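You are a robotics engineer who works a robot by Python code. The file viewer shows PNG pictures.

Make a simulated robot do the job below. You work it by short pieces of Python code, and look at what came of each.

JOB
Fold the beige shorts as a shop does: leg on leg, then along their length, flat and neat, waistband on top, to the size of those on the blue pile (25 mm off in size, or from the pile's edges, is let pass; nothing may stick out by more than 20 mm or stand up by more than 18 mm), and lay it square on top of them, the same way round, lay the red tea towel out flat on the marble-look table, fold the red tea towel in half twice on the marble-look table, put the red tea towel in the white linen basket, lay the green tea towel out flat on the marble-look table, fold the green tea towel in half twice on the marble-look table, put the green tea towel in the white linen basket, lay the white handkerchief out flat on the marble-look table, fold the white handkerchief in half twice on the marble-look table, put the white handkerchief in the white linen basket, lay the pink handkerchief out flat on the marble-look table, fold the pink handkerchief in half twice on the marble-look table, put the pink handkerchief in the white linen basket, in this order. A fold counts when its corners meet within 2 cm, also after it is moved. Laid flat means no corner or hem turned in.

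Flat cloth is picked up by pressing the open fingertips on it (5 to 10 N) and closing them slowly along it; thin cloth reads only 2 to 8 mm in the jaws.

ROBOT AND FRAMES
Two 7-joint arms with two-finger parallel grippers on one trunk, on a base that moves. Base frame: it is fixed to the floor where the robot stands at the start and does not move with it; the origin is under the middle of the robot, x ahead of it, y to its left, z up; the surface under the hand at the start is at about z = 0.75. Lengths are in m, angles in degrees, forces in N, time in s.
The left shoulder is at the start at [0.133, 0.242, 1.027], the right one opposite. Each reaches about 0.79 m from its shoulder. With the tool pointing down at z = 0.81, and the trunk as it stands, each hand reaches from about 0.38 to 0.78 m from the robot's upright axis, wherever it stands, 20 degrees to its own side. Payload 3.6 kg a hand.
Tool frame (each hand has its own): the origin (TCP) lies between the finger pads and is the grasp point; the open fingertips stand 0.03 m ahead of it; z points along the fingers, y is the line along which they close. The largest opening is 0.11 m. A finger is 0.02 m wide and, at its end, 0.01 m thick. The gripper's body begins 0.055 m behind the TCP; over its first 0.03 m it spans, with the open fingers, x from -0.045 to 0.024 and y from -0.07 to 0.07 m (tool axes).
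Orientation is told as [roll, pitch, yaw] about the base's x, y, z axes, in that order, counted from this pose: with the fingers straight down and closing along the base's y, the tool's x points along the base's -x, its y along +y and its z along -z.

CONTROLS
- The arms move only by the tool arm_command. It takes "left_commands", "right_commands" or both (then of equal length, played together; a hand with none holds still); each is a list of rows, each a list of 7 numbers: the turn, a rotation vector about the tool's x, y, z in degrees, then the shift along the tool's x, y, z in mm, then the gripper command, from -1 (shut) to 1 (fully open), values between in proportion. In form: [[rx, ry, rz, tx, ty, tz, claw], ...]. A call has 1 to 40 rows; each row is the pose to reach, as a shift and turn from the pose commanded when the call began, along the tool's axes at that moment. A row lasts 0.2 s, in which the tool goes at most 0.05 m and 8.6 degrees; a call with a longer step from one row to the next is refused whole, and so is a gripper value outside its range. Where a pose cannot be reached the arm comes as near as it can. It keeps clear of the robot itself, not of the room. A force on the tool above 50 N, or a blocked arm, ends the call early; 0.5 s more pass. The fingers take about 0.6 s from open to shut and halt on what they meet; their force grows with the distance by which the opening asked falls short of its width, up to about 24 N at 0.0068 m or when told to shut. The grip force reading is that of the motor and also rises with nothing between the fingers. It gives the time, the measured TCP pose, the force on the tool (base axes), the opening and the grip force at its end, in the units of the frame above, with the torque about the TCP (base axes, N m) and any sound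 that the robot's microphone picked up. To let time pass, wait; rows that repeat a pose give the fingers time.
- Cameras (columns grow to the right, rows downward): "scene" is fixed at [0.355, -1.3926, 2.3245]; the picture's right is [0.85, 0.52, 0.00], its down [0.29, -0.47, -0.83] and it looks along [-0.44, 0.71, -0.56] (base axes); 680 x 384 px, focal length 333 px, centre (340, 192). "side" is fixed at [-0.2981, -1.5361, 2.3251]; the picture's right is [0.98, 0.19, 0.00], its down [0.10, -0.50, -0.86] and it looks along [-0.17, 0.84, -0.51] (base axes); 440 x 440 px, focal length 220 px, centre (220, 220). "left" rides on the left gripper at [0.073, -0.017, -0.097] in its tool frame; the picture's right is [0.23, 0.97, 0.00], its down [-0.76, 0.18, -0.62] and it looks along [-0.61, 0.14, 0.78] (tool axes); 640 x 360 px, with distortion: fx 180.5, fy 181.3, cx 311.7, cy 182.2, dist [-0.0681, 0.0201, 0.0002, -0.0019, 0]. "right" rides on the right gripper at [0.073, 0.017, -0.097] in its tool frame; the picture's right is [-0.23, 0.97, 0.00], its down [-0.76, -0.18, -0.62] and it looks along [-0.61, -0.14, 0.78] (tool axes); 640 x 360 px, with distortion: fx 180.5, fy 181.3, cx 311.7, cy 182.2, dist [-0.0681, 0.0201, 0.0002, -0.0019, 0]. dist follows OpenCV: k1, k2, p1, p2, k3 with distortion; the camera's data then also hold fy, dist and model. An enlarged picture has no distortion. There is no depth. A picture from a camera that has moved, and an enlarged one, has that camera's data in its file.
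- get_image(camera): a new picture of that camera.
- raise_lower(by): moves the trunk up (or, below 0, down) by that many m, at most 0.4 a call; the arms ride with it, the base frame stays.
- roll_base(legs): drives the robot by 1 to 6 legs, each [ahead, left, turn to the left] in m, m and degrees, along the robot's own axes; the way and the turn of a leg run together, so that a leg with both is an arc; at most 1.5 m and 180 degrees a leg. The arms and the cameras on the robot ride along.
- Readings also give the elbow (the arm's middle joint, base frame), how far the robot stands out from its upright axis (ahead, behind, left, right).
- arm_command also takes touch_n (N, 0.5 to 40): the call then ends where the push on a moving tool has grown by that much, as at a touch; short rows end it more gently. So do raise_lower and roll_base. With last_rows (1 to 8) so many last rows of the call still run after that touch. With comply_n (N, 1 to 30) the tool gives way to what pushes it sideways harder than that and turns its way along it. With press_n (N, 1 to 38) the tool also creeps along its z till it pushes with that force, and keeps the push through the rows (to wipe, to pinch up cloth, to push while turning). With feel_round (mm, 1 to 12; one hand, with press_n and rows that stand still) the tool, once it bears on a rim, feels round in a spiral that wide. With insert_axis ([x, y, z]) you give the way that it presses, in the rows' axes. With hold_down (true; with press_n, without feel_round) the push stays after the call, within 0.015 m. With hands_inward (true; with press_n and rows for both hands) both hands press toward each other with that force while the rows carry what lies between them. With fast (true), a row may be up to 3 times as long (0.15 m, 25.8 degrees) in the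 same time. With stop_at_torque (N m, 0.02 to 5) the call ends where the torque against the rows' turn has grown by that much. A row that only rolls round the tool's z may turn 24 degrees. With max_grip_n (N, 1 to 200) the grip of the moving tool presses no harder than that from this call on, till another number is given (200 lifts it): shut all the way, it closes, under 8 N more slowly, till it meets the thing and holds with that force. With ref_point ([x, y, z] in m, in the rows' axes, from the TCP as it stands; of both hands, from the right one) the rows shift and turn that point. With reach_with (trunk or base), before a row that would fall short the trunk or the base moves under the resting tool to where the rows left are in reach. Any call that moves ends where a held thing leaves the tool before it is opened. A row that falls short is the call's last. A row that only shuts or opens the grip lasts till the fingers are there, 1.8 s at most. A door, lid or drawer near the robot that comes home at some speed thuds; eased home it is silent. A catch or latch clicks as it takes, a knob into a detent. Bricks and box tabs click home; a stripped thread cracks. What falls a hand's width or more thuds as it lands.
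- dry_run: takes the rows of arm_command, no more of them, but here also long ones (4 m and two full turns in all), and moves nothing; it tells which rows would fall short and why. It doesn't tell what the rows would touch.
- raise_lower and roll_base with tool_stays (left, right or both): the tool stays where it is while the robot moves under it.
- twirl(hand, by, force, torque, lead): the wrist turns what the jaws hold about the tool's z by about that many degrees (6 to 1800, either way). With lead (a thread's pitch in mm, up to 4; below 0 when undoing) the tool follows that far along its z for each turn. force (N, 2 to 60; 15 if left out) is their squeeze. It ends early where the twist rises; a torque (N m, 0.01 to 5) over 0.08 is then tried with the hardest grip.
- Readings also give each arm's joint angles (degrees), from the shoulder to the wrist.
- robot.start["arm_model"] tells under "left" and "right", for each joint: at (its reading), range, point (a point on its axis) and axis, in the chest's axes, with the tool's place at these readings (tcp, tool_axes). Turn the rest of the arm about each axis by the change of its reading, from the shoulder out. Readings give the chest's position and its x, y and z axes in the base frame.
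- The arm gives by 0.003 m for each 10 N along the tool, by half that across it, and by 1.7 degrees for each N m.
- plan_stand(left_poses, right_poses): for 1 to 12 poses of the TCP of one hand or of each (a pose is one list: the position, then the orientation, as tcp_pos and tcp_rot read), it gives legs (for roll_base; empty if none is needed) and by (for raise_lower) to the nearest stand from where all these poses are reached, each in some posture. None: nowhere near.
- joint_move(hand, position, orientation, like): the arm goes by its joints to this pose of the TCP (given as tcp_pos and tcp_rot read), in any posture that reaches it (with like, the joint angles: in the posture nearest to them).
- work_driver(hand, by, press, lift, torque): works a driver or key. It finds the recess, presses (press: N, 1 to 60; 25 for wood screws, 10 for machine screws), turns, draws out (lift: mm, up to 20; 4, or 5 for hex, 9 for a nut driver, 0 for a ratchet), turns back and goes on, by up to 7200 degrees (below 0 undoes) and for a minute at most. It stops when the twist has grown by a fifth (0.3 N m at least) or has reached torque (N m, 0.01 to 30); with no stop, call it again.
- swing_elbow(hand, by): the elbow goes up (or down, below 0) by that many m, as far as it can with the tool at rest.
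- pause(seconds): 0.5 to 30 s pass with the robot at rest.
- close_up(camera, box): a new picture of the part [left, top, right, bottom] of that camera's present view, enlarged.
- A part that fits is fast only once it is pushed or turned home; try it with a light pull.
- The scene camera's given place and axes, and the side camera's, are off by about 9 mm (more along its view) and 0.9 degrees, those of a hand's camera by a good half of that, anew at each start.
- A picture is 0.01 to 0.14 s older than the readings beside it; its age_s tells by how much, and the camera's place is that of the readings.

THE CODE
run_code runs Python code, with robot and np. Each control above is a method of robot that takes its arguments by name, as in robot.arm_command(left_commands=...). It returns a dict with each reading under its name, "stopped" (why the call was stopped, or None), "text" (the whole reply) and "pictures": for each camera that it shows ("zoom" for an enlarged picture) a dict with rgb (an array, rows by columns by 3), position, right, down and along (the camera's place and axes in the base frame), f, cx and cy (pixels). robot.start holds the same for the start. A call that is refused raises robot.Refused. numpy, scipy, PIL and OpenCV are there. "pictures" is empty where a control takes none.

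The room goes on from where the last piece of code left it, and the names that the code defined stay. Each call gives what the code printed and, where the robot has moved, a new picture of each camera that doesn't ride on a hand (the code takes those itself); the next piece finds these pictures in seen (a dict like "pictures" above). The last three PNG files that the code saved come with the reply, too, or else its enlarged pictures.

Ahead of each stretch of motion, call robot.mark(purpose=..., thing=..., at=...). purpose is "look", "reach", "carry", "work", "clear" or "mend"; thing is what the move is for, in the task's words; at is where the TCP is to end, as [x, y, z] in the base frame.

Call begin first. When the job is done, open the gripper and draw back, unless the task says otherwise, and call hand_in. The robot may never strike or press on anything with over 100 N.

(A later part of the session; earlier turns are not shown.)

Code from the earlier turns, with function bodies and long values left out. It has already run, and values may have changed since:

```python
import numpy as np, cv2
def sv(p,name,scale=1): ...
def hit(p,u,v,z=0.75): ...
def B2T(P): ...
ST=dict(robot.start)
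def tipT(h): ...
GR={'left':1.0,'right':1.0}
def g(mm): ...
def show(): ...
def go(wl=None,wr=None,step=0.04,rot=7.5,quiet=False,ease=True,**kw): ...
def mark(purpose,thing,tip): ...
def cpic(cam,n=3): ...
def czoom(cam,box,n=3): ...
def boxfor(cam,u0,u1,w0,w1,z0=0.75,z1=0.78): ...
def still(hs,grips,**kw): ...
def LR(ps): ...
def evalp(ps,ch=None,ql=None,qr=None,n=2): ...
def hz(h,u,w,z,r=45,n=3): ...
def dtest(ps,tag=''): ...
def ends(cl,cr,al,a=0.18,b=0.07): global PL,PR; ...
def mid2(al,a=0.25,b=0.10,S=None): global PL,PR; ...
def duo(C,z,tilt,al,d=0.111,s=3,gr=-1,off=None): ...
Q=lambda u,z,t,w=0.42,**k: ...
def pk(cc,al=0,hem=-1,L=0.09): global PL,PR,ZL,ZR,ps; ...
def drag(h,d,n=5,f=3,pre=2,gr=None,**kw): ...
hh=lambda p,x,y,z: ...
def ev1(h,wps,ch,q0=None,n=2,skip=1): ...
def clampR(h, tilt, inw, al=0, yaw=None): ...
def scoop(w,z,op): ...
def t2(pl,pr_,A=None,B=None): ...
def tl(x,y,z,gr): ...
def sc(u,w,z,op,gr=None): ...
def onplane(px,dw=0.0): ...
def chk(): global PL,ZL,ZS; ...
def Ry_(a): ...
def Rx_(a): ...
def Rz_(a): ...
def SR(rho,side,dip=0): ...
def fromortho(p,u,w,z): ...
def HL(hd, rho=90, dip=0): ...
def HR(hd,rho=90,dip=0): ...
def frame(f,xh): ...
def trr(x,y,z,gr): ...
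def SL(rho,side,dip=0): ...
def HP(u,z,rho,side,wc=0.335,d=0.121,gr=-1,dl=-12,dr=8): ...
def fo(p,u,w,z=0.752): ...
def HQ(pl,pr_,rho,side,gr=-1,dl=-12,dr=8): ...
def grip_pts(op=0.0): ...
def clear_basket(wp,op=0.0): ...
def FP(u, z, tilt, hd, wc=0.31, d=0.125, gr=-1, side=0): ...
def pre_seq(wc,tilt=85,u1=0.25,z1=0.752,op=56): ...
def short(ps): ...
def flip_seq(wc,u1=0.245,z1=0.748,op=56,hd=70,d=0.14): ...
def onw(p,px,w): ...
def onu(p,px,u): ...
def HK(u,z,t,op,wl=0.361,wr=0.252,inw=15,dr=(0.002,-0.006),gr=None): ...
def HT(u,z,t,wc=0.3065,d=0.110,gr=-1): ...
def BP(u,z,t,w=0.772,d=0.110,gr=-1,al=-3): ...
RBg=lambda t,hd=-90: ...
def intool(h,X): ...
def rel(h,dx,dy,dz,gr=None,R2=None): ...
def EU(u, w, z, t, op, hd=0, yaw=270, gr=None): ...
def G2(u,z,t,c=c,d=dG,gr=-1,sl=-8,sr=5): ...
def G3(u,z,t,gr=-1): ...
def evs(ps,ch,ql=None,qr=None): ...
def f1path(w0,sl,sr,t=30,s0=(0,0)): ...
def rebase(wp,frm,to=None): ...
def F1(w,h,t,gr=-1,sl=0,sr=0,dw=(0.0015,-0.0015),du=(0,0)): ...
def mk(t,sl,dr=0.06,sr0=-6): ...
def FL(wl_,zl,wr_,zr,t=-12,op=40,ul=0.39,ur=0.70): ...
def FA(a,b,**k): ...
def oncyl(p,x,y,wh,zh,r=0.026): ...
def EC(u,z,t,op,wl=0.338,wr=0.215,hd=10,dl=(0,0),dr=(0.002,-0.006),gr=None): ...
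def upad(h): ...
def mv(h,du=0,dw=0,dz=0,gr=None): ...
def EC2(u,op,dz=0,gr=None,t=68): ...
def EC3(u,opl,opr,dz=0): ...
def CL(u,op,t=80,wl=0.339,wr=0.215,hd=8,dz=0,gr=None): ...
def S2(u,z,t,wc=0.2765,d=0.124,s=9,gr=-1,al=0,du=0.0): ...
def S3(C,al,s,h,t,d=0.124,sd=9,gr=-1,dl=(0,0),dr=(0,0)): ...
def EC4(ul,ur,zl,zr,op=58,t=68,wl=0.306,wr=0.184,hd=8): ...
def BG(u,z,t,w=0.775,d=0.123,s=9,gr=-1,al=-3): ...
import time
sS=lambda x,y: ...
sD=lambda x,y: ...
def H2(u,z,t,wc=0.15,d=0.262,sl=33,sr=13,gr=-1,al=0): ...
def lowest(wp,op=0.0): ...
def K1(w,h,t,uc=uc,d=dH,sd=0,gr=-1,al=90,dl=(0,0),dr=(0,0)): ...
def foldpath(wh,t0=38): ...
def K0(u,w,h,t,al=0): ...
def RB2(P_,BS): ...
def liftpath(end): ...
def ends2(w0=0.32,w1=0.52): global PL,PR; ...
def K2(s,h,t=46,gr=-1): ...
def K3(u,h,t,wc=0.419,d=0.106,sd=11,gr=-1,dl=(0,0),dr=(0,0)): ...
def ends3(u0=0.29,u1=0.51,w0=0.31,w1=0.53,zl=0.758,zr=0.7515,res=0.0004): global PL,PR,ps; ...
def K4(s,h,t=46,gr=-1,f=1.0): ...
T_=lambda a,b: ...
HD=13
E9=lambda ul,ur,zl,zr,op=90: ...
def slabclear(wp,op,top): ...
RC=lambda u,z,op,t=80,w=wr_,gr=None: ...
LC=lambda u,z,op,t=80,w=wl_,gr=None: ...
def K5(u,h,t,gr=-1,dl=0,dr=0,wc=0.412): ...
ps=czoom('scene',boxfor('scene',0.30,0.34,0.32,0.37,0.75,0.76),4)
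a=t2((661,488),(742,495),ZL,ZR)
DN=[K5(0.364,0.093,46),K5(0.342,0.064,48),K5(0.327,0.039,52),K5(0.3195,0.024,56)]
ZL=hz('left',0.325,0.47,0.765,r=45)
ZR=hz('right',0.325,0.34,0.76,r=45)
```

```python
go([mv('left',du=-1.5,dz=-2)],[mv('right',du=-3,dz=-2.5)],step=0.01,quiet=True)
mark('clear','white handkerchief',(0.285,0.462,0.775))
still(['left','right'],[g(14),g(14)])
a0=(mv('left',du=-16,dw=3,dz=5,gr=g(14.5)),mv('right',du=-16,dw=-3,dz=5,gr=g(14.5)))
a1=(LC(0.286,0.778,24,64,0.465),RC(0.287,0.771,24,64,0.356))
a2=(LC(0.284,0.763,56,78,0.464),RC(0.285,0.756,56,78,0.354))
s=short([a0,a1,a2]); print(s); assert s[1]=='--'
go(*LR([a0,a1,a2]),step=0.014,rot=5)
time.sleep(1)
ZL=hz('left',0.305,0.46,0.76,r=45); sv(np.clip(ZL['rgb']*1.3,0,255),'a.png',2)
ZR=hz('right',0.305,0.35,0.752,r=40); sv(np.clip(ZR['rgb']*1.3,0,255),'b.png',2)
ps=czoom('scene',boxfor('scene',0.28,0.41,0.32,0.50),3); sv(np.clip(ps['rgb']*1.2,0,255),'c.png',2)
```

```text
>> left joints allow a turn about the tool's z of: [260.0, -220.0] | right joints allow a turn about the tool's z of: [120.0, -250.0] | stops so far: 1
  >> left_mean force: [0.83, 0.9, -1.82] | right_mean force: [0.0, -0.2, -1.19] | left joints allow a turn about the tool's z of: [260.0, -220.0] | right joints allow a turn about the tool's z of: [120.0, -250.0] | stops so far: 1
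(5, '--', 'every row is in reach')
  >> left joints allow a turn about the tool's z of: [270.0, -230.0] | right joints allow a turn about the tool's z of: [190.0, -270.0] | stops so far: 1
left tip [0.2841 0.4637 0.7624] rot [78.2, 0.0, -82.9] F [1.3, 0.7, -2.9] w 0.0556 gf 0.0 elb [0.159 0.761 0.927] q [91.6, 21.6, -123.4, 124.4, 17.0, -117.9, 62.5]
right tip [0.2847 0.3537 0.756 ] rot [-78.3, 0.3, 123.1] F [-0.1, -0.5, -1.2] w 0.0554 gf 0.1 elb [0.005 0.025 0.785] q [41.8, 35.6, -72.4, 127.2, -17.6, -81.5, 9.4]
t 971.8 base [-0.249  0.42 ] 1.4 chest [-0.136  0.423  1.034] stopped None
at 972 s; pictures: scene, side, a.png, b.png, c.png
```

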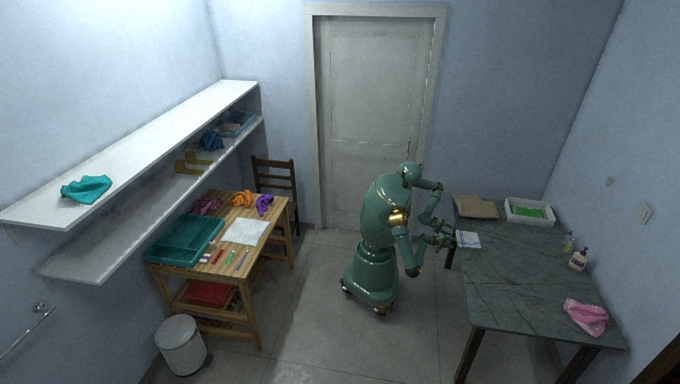

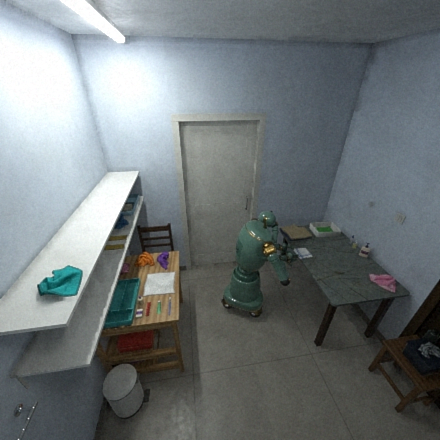

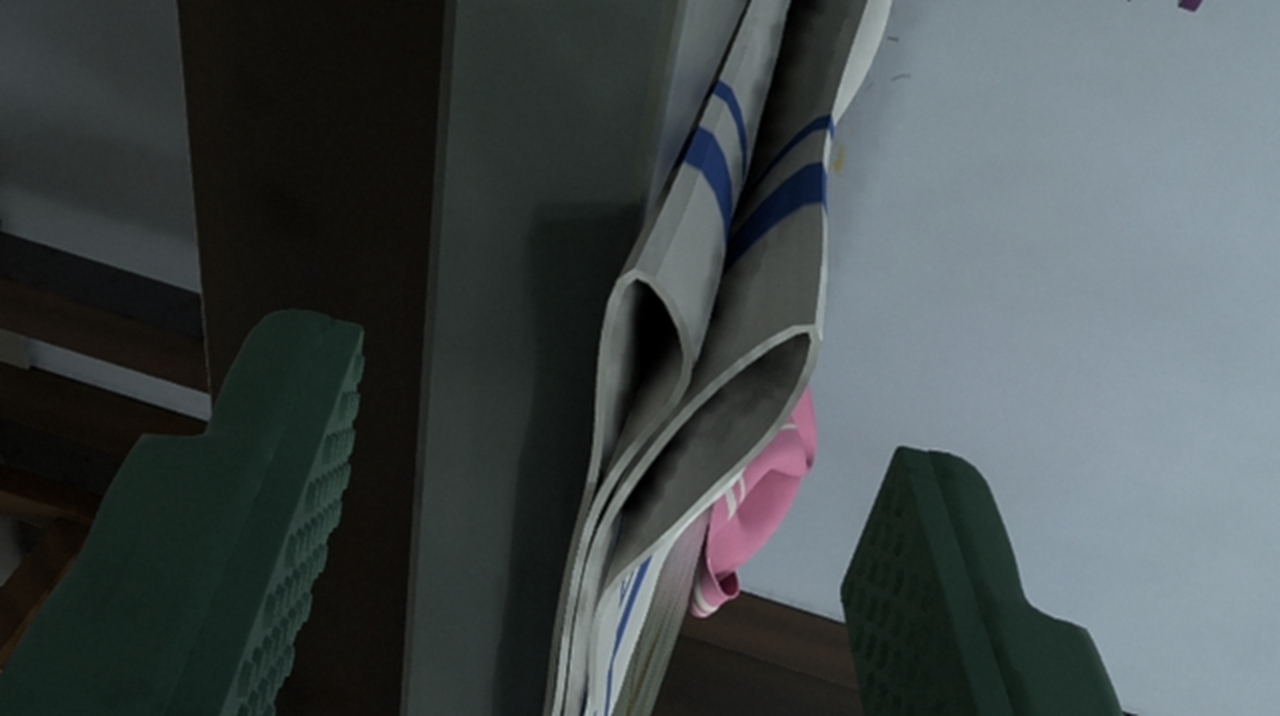

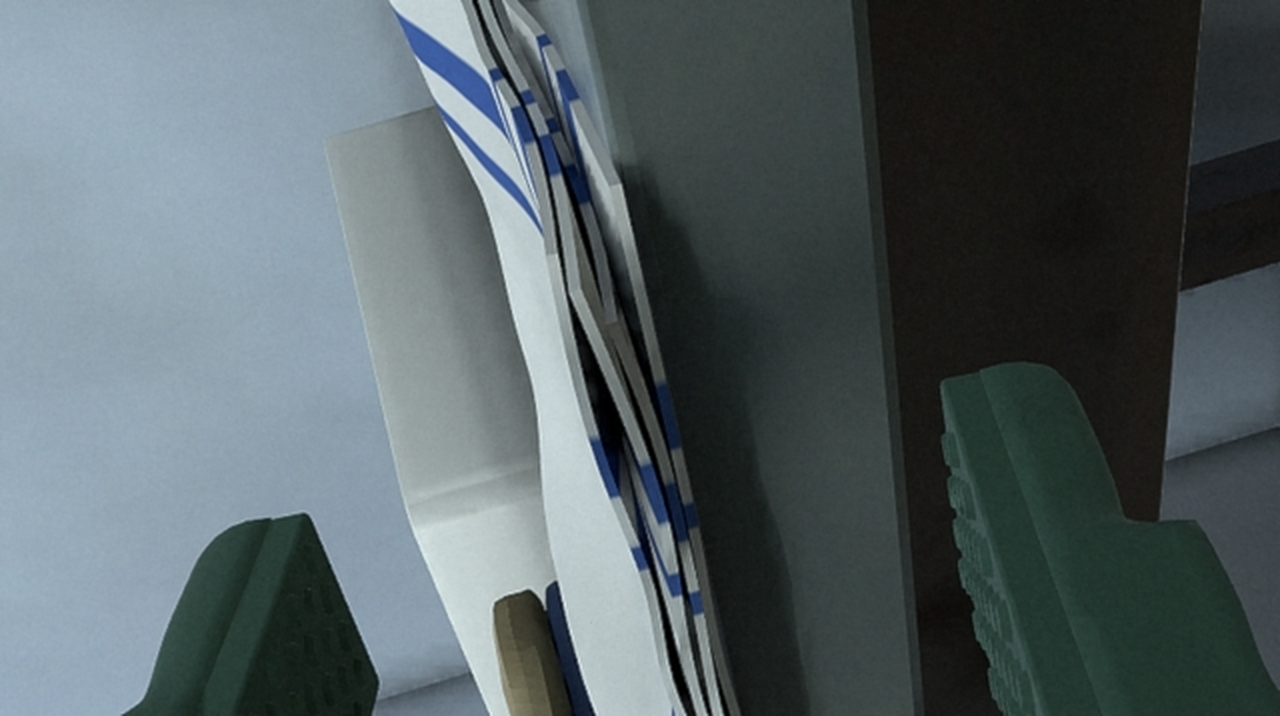

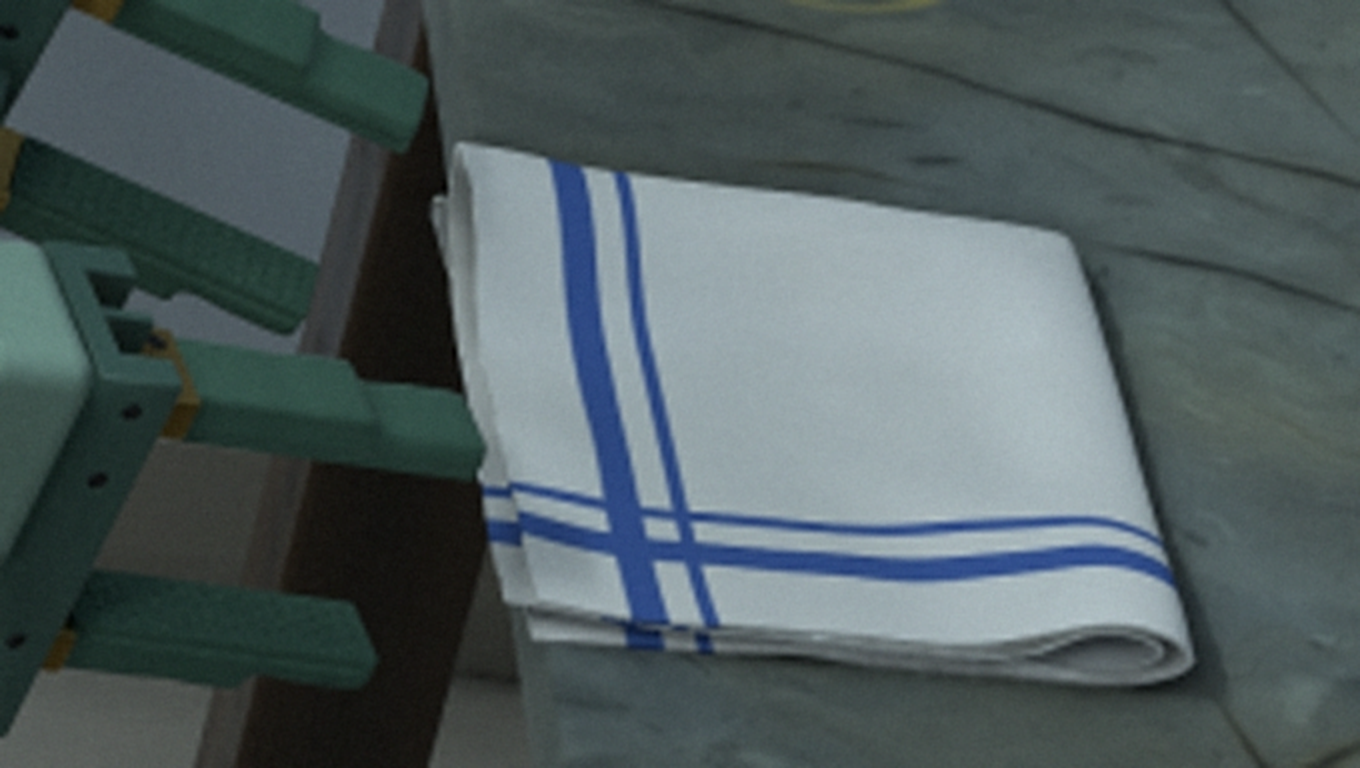

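```python
P={}
for nm,a,b in(('c4',(618,185),(532,639)),('c2',(575,290),(504,601)),('c1',(550,255),(535,599)),('top1 thick',(605,467),(521,523)),('top2 thick',(654,493),(489,532))):
    X,e=t2(a,b,ZR,ps); P[nm]=X; print(nm,X,e)
print('c3',onu(ZR,(612,322),0.307),'under thick',onw(ZR,(668,415),P['c4'][1]+0.026),'c3 thick',onw(ZR,(678,515),P['c4'][1]+0.038))
print('L top',t2((812,328),(460,143),ZL,ps),'L low',t2((635,272),(436,198),ZL,ps))
```

```text
c4 [0.3114 0.3314 0.7479] [2.6 2.6]
c2 [0.304  0.3356 0.7546] [2.9 2.9]
c1 [0.3107 0.3359 0.7558] [2.6 2.6]
top1 thick [0.3093 0.361  0.7561] [2.8 2.8]
top2 thick [0.3029 0.3609 0.7522] [2.8 2.8]
c3 [0.307  0.3449 0.7534] under thick [0.3065 0.3574 0.7501] c3 thick [0.3046 0.3694 0.7515]
L top (array([0.3034, 0.4719, 0.7756]), array([2.8, 2.8])) L low (array([0.3017, 0.4734, 0.7557]), array([2.1, 2.1]))
at 972 s; pictures: none, as the robot has not moved
```

```python
wl_,wr_=0.460,0.360
E5=lambda ul,ur,zl,zr:EC4(ul,ur,zl,zr,op=56,t=70,wl=wl_,wr=wr_,hd=HD)
ps_=[E5(0.318,0.319,0.784,0.772),E5(0.3245,0.3275,0.776,0.765),E5(0.3245,0.3275,0.764,0.757)]
s=short(ps_); assert s[1]=='--'
print([(slabclear(a,0.056,0.7555),slabclear(b,0.056,0.749)) for a,b in ps_])
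mark('reach','folded white handkerchief',(0.3245,wl_,0.76))
go(*LR(ps_),step=0.014,rot=5,quiet=True)
F0={h:np.array(ST[h+'_force']) for h in('left','right')}
a,b=E5(0.3245,0.3275,0.7592,0.7512); c_,d_=E5(0.3183,0.3198,0.7592,0.7512)
mark('work','folded white handkerchief, slide to the edge',(0.318,wl_,0.76))
go([a],[b],step=0.002,ease=False,quiet=True)
print(upad('left'),upad('right'),{h:np.round(np.array(ST[h+'_force'])-F0[h],1) for h in F0})
```

```text
[((12.2, 0.302), (12.3, 0.303)), ((9.5, 0.308), (12.4, 0.311)), ((20.4, 0.308), (20.0, 0.311))]
  >> left joints allow a turn about the tool's z of: [260.0, -230.0] | right joints allow a turn about the tool's z of: [160.0, -250.0] | stops so far: 1
  >> left joints allow a turn about the tool's z of: [260.0, -230.0] | right joints allow a turn about the tool's z of: [170.0, -250.0] | stops so far: 1
[0.3244 0.4602 0.76  ] [0.3275 0.3604 0.7522] {'left': array([ 0.2, -0.4,  2. ]), 'right': array([-0.2, -0.4,  2.8])}
at 975 s; pictures: scene, side
```

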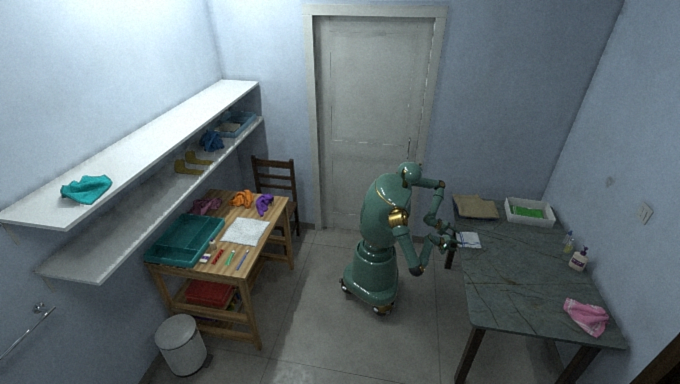

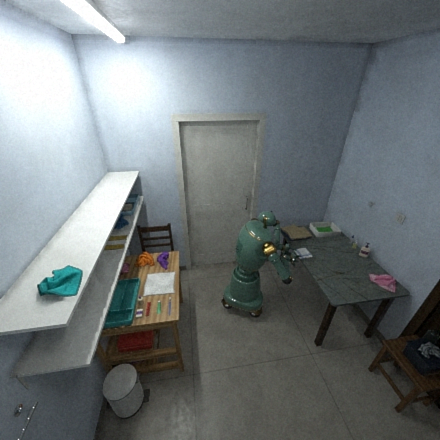

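```python
go([c_],[d_],step=0.004,ease=False,quiet=True)
print(upad('left'),upad('right'))
ps_=[E5(0.318,0.3195,0.768,0.760),CL(0.3098,56,80,wl_,wr_,hd=HD,dz=0.0012)]
s=short(ps_); assert s[1]=='--'
mark('reach','folded white handkerchief',(0.310,wl_,0.758))
go(*LR(ps_),step=0.015,rot=5,quiet=True)
print(tipT('left'),tipT('right'))
ZL=hz('left',0.305,0.46,0.76,r=50,n=2); ZR=hz('right',0.305,0.355,0.752,r=50,n=2)
sv(np.clip(np.vstack([ZL['rgb'],ZR['rgb']])*1.3,0,255),'a.png',1.5)
ps=czoom('scene',boxfor('scene',0.28,0.41,0.32,0.50),2); sv(np.clip(ps['rgb']*1.2,0,255),'c.png',2)
```

```text
>> left joints allow a turn about the tool's z of: [260.0, -230.0] | right joints allow a turn about the tool's z of: [170.0, -260.0] | stops so far: 1
[0.3186 0.4603 0.7593] [0.321  0.3595 0.7521]
  >> left joints allow a turn about the tool's z of: [270.0, -230.0] | right joints allow a turn about the tool's z of: [190.0, -260.0] | stops so far: 1
[0.3097277  0.45923826 0.75763297] [0.30969529 0.36044615 0.75033008]
at 977 s; pictures: scene, side, a.png, c.png
```

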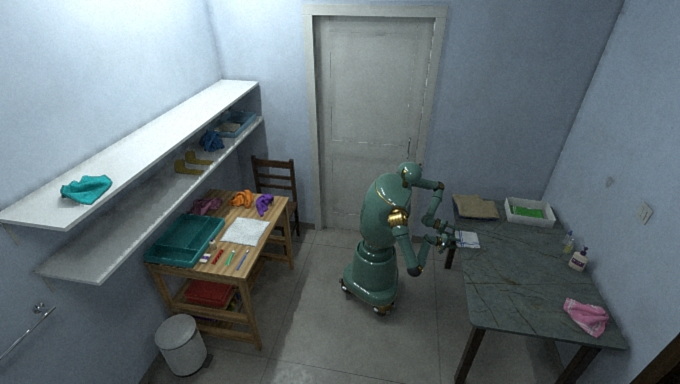

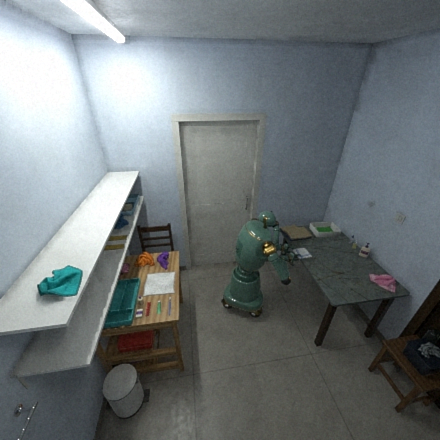

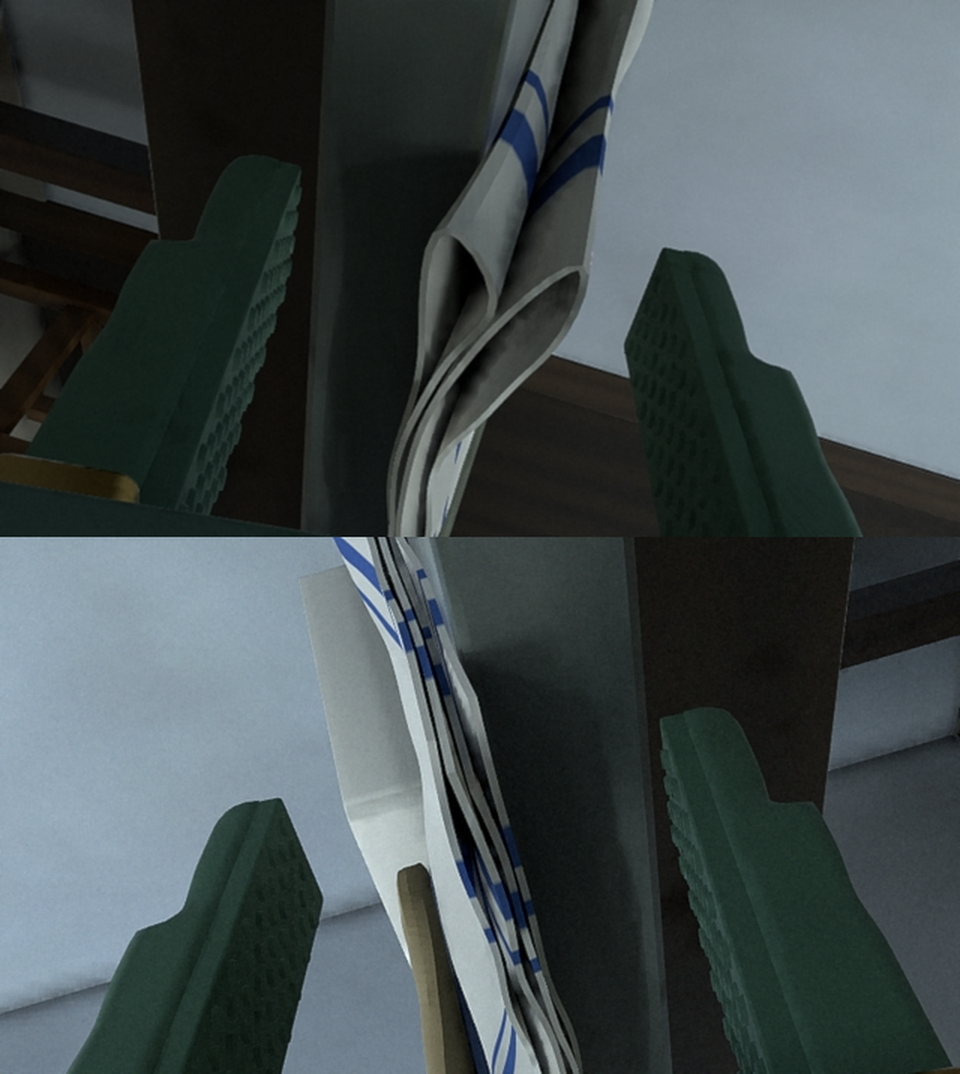

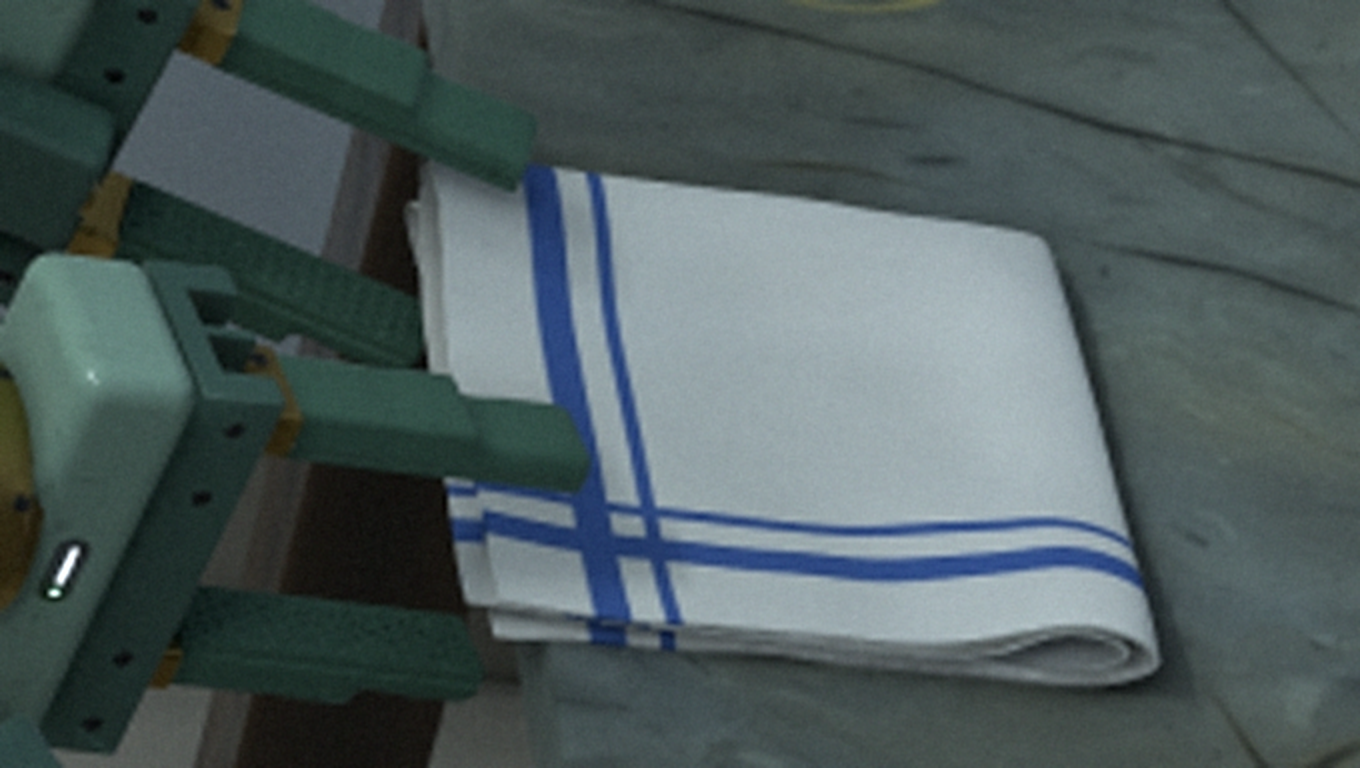

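```python
go([mv('left',du=0.3,dz=0.5,gr=g(42))],[mv('right',du=1.3,dz=1.0,gr=g(42))],quiet=True)
still(['left','right'],[g(30),g(21),g(14),-1]); show()
ZL=hz('left',0.305,0.46,0.76,r=45,n=1); ZR=hz('right',0.305,0.355,0.752,r=45,n=1)
sv(np.clip(np.vstack([ZL['rgb'],ZR['rgb']])*1.4,0,255),'a.png',1.5)
BB=(0.072,0.672,4)
BH=lambda u,z,t,gr=-1:BG(u,z,t,w=0.772,d=0.099,s=13,gr=gr)
lay=[BH(0.925,0.96,60),BH(0.925,0.922,60),BH(0.90,0.90,56),BH(0.865,0.868,50),BH(0.835,0.835,44),BH(0.818,0.81,40),BH(0.812,0.797,38)]
print([(clear_basket(a,0.015),clear_basket(b,0.015)) for a,b in lay])
endc=RB2([BH(0.89,1.0,56)],BB)[0]; print([np.round(B2T(x[0]),3) for x in endc])
K6=lambda u,h,t,wc=0.41:K3(u,h,t,wc=wc,d=0.099,sd=13)
PC=[K6(0.309,0.02,78),K6(0.335,0.075,66),K6(0.40,0.155,58,0.42),K6(0.49,0.215,56,0.45),endc]
print(short(PC),short(PC+RB2(lay,BB)),evalp(PC+RB2(lay,BB)))
```

```text
>> left joints allow a turn about the tool's z of: [270.0, -230.0] | right joints allow a turn about the tool's z of: [190.0, -260.0] | stops so far: 1
  >> left_mean force: [1.64, 0.09, -1.55] | right_mean force: [-0.05, 0.24, -0.1] | left joints allow a turn about the tool's z of: [270.0, -230.0] | right joints allow a turn about the tool's z of: [190.0, -260.0] | stops so far: 1
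left tip [0.3115 0.4597 0.758 ] rot [79.9, -0.1, -83.1] F [1.8, -0.2, -1.1] w 0.005 gf 5.4 elb [0.163 0.755 0.935] q [93.3, 20.2, -124.5, 118.6, 14.1, -112.0, 62.8]
right tip [0.3119 0.36   0.7517] rot [-79.8, 0.3, 123.1] F [0.0, 0.4, 0.1] w 0.0043 gf 24.1 elb [0.018 0.034 0.786] q [44.3, 33.6, -71.9, 121.3, -19.2, -77.2, 10.2]
t 984.0 base [-0.249  0.42 ] 1.4 chest [-0.136  0.423  1.035] stopped None
[((119, 214), (113, 207)), ((81, 188), (75, 181)), ((66, 162), (60, 155)), ((46, 128), (40, 120)), ((25, 97), (20, 88)), ((8, 76), (6, 67)), ((0, 68), (0, 59))]
[array([0.577, 0.53 , 1.003]), array([0.569, 0.431, 0.997])]
(11, '--', 'every row is in reach') (18, '--', 'every row is in reach')  l e0.000/0 marg [44, 41, 24, 17, 75, 52, 109] minelbz 0.94 r e0.000/0 marg [71, 20, 76, 14, 110, 58, 146] minelbz 0.79 gap 0.143
at 984 s; pictures: scene, side, a.png
```

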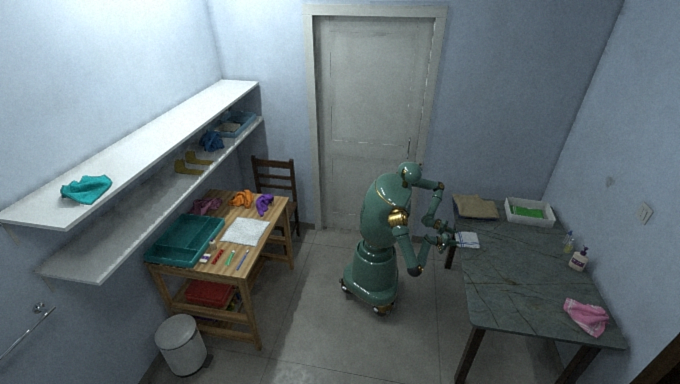

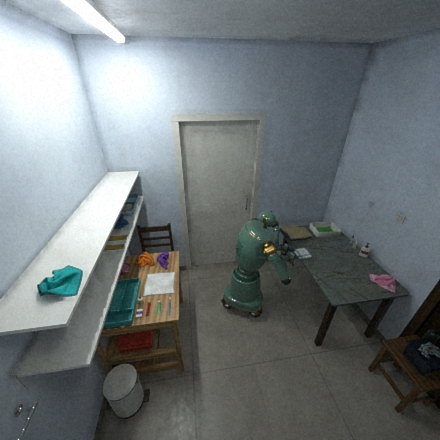

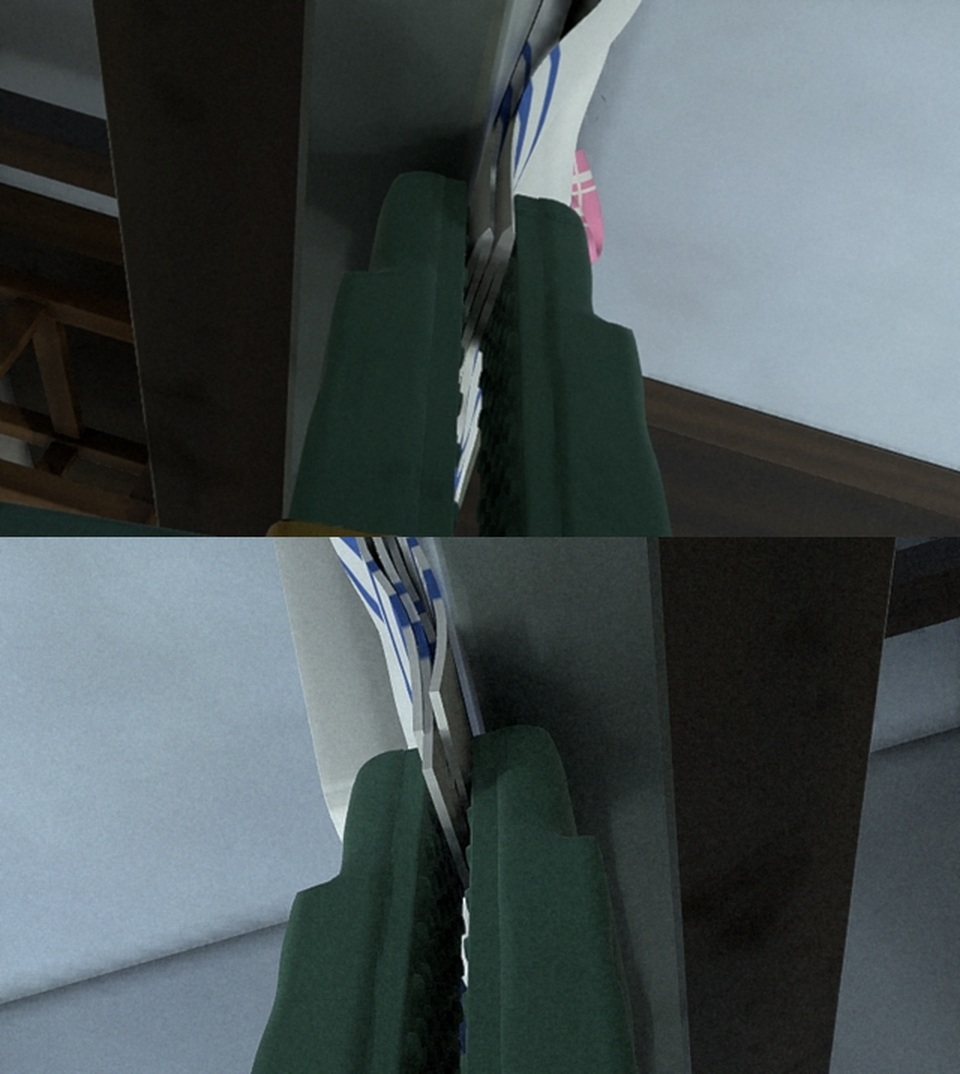

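```python
lay=[BH(0.925,0.96,60),BH(0.925,0.922,60),BH(0.90,0.90,54),BH(0.865,0.868,45),BH(0.835,0.835,36),BH(0.818,0.81,30),BH(0.812,0.797,28)]
print([(clear_basket(a,0.015),clear_basket(b,0.015)) for a,b in lay])
print(short(PC+RB2(lay,BB)))
mark('carry','folded white handkerchief',(0.577,0.53,1.003))
go(*LR([K6(0.3085,0.004,80),K6(0.308,0.014,79)]),step=0.005,ease=False)
```

```text
[((119, 214), (113, 207)), ((81, 188), (75, 181)), ((70, 166), (64, 159)), ((54, 140), (49, 130)), ((38, 113), (33, 104)), ((25, 95), (20, 87)), ((14, 87), (11, 79))]
(18, '--', 'every row is in reach')
  >> left joints allow a turn about the tool's z of: [270.0, -230.0] | right joints allow a turn about the tool's z of: [180.0, -270.0] | stops so far: 1
left tip [0.3075 0.459  0.7694] rot [78.9, -2.4, -82.5] F [1.3, 0.8, -3.2] w 0.005 gf 4.8 elb [0.162 0.76  0.938] q [93.4, 21.3, -122.2, 121.1, 15.9, -112.3, 62.6]
right tip [0.3087 0.3603 0.7631] rot [-79.1, -2.8, 122.5] F [-0.1, -0.2, -1.2] w 0.0043 gf 24.1 elb [0.019 0.034 0.787] q [44.5, 33.7, -71.1, 123.7, -16.3, -79.0, 11.4]
t 984.9 base [-0.249  0.42 ] 1.4 chest [-0.136  0.423  1.036] stopped None
at 985 s; pictures: scene, side
```

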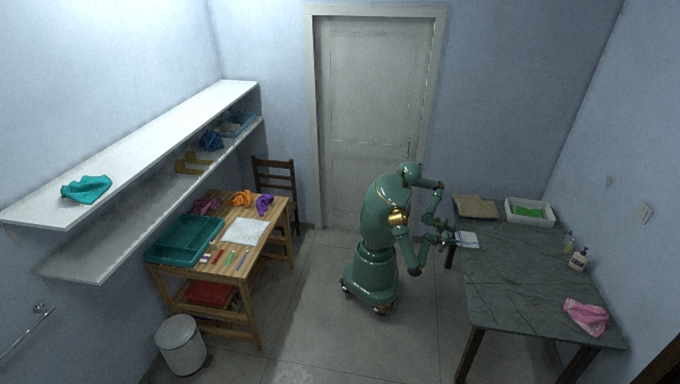

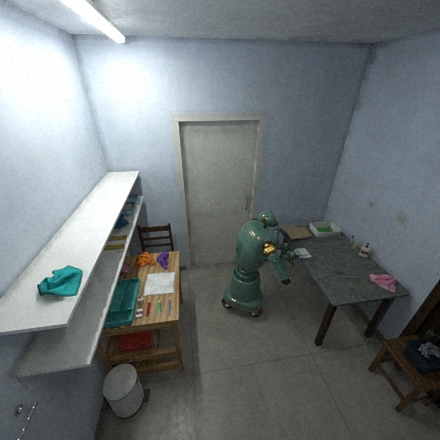

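```python
ZL=hz('left',0.305,0.46,0.768,r=40,n=2); ZR=hz('right',0.305,0.355,0.76,r=40,n=2)
sv(np.clip(ZL['rgb']*1.5,0,255),'a.png',2); sv(np.clip(ZR['rgb']*1.5,0,255),'b.png',2); print(GR)
ps=czoom('scene',boxfor('scene',0.28,0.41,0.32,0.50),2); sv(np.clip(ps['rgb']*1.2,0,255),'c.png',2)
```

```text
{'left': -1.0, 'right': -1.0}
at 985 s; pictures: a.png, b.png, c.png
```

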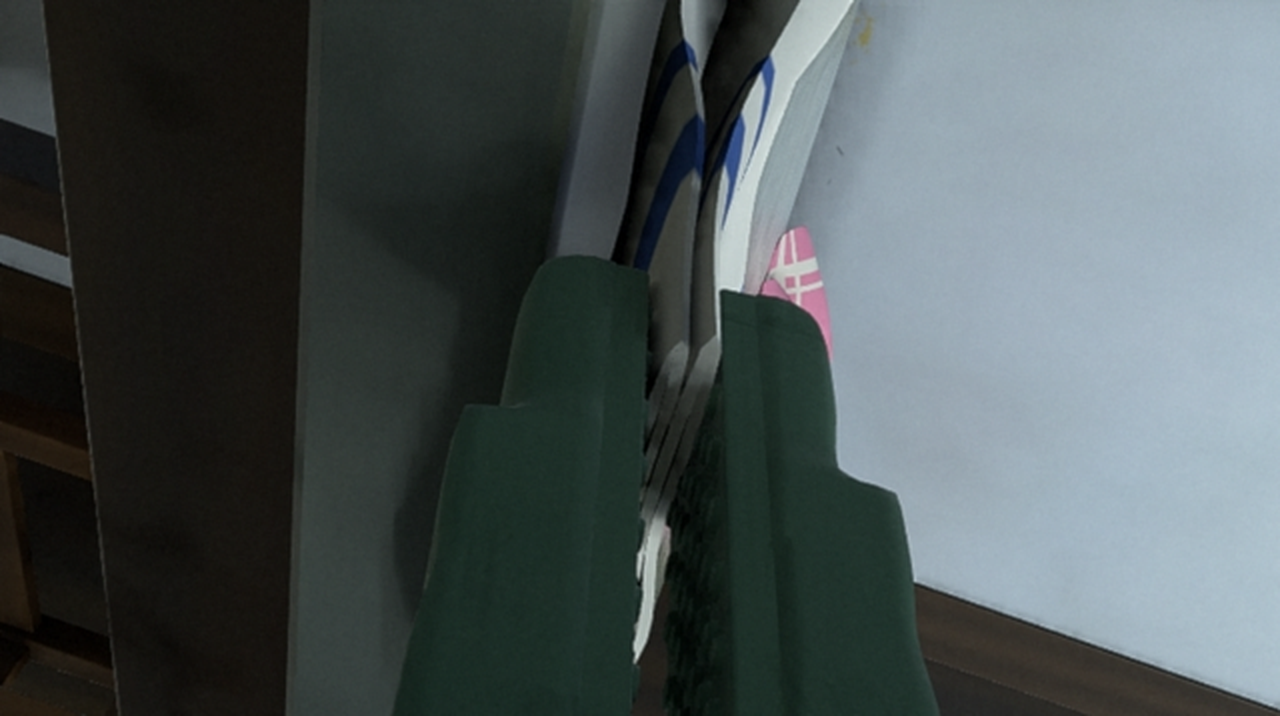

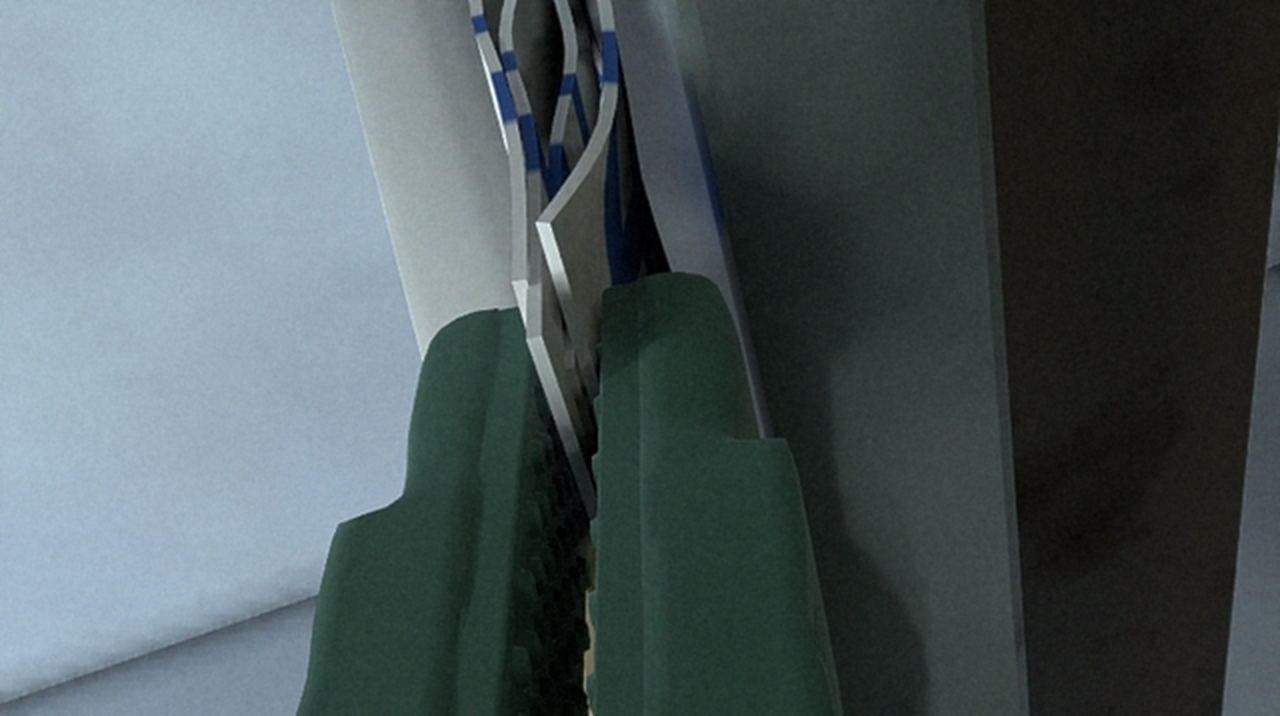

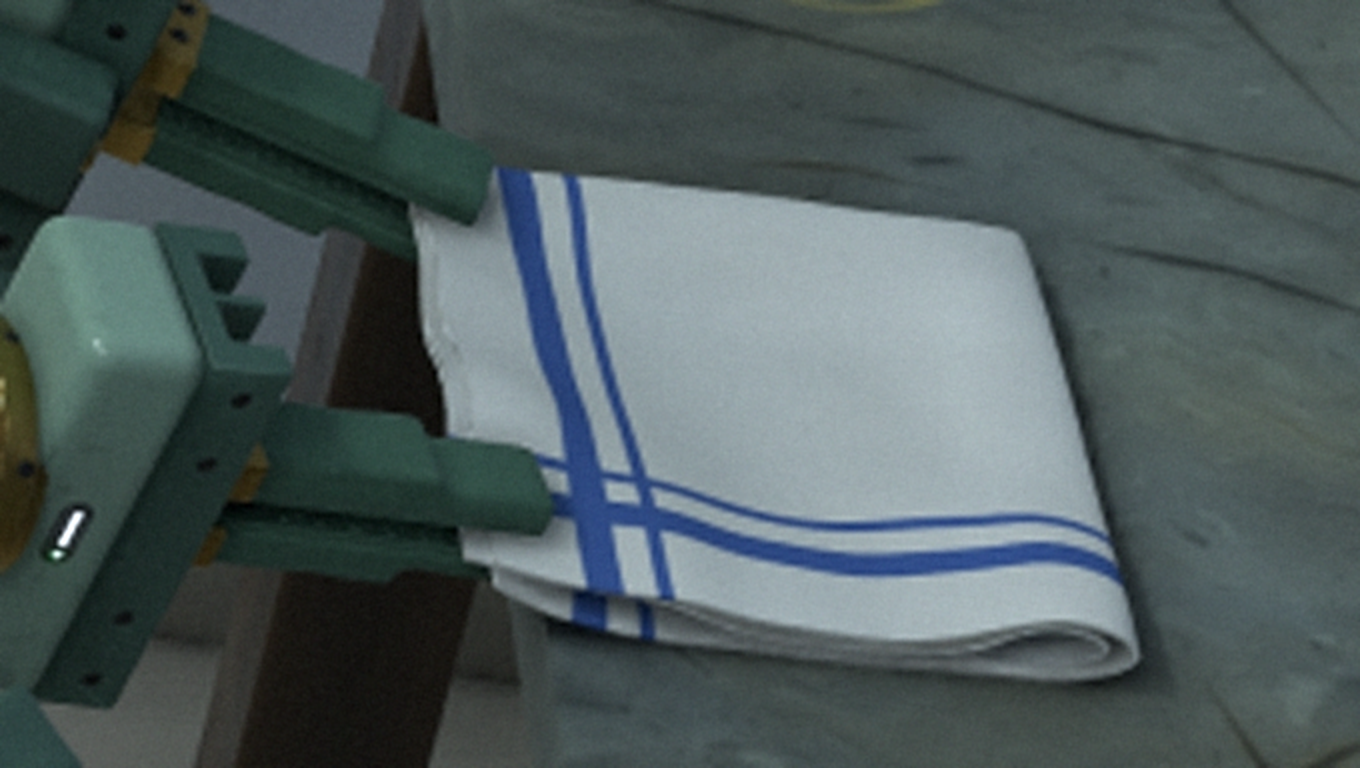

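```python
s=short(PC[1:]); assert s[1]=='--'
go(*LR(PC[1:]),step=0.03,rot=6)
ps=czoom('scene',boxfor('scene',0.5,0.66,0.38,0.58,0.82,1.03),1); sv(np.clip(ps['rgb']*1.2,0,255),'c.png',2)
```

```text
>> left joints allow a turn about the tool's z of: [130.0, -210.0] | right joints allow a turn about the tool's z of: [220.0, -160.0] | stops so far: 1
left tip [0.5771 0.5299 1.0019] rot [56.6, -7.5, -86.5] F [0.8, 0.6, -1.7] w 0.005 gf 4.4 elb [0.166 0.761 1.106] q [124.3, 22.2, -101.2, 64.6, 92.1, -45.5, -38.7]
right tip [0.5686 0.4332 0.9973] rot [-56.5, -7.1, 115.5] F [-0.2, 0.0, -1.2] w 0.0043 gf 24.2 elb [0.196 0.221 0.994] q [98.3, -2.6, -47.0, 58.2, 46.5, -85.3, -22.1]
t 988.3 base [-0.249  0.42 ] 1.4 chest [-0.135  0.423  1.034] stopped None
at 989 s; pictures: scene, side, c.png
```

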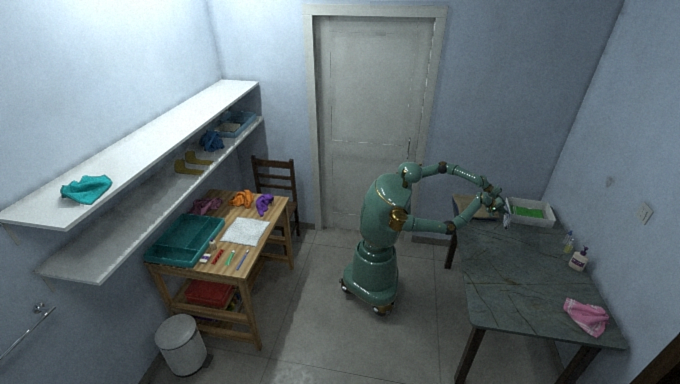

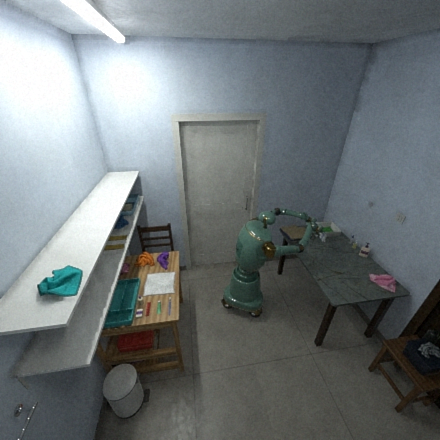

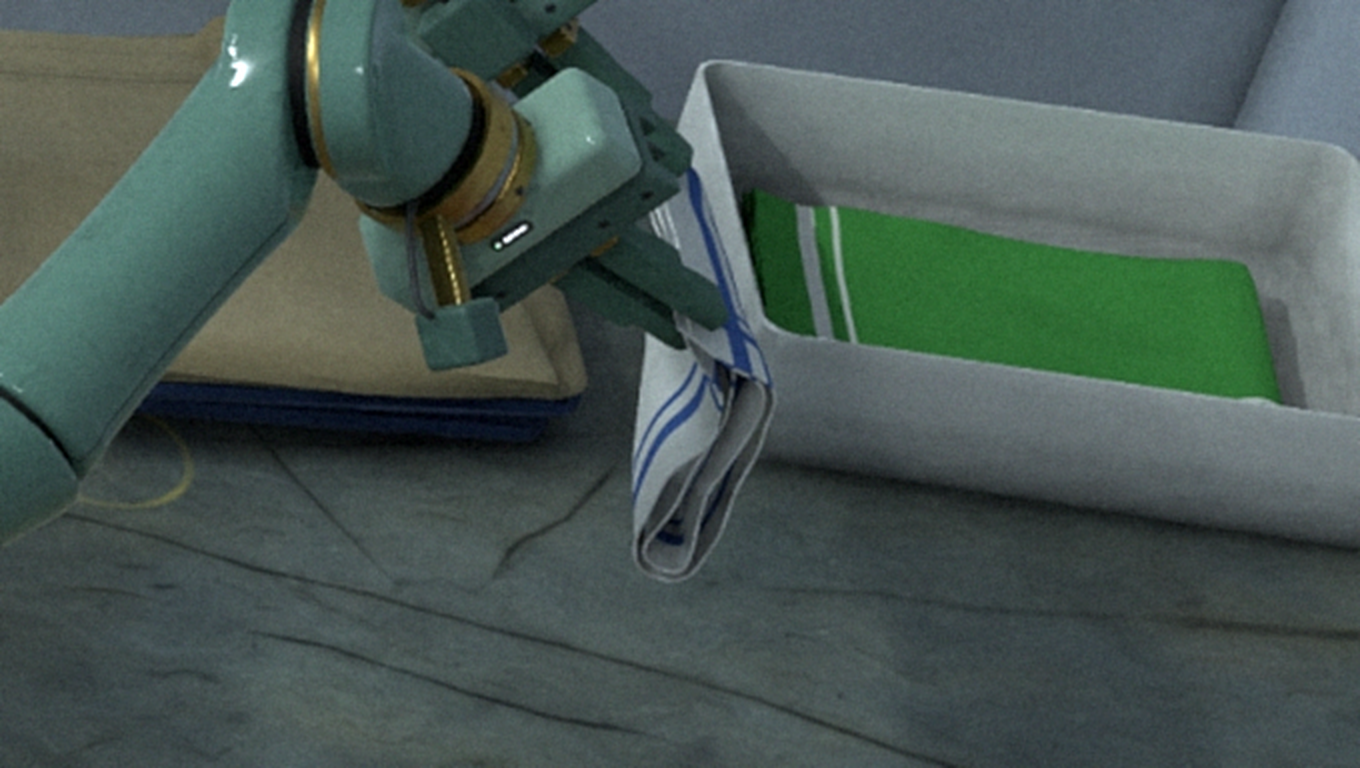

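```python
p=czoom('scene',[380,190,480,280],2); sv(np.clip(p['rgb']*1.5,0,255),'a.png',2)
P0=cpic('scene',1)
for px in((300,229),(430,243),(445,245)): print(np.round(B2T(hit(P0,*px,0.0)),3))
print(ST['stands out'])
```

```text
[-1.101  1.106  0.   ]
[0.246 1.159 0.   ]
[0.393 1.159 0.   ]
[0.84, 0.33, 0.41, 0.3]
at 989 s; pictures: a.png
```

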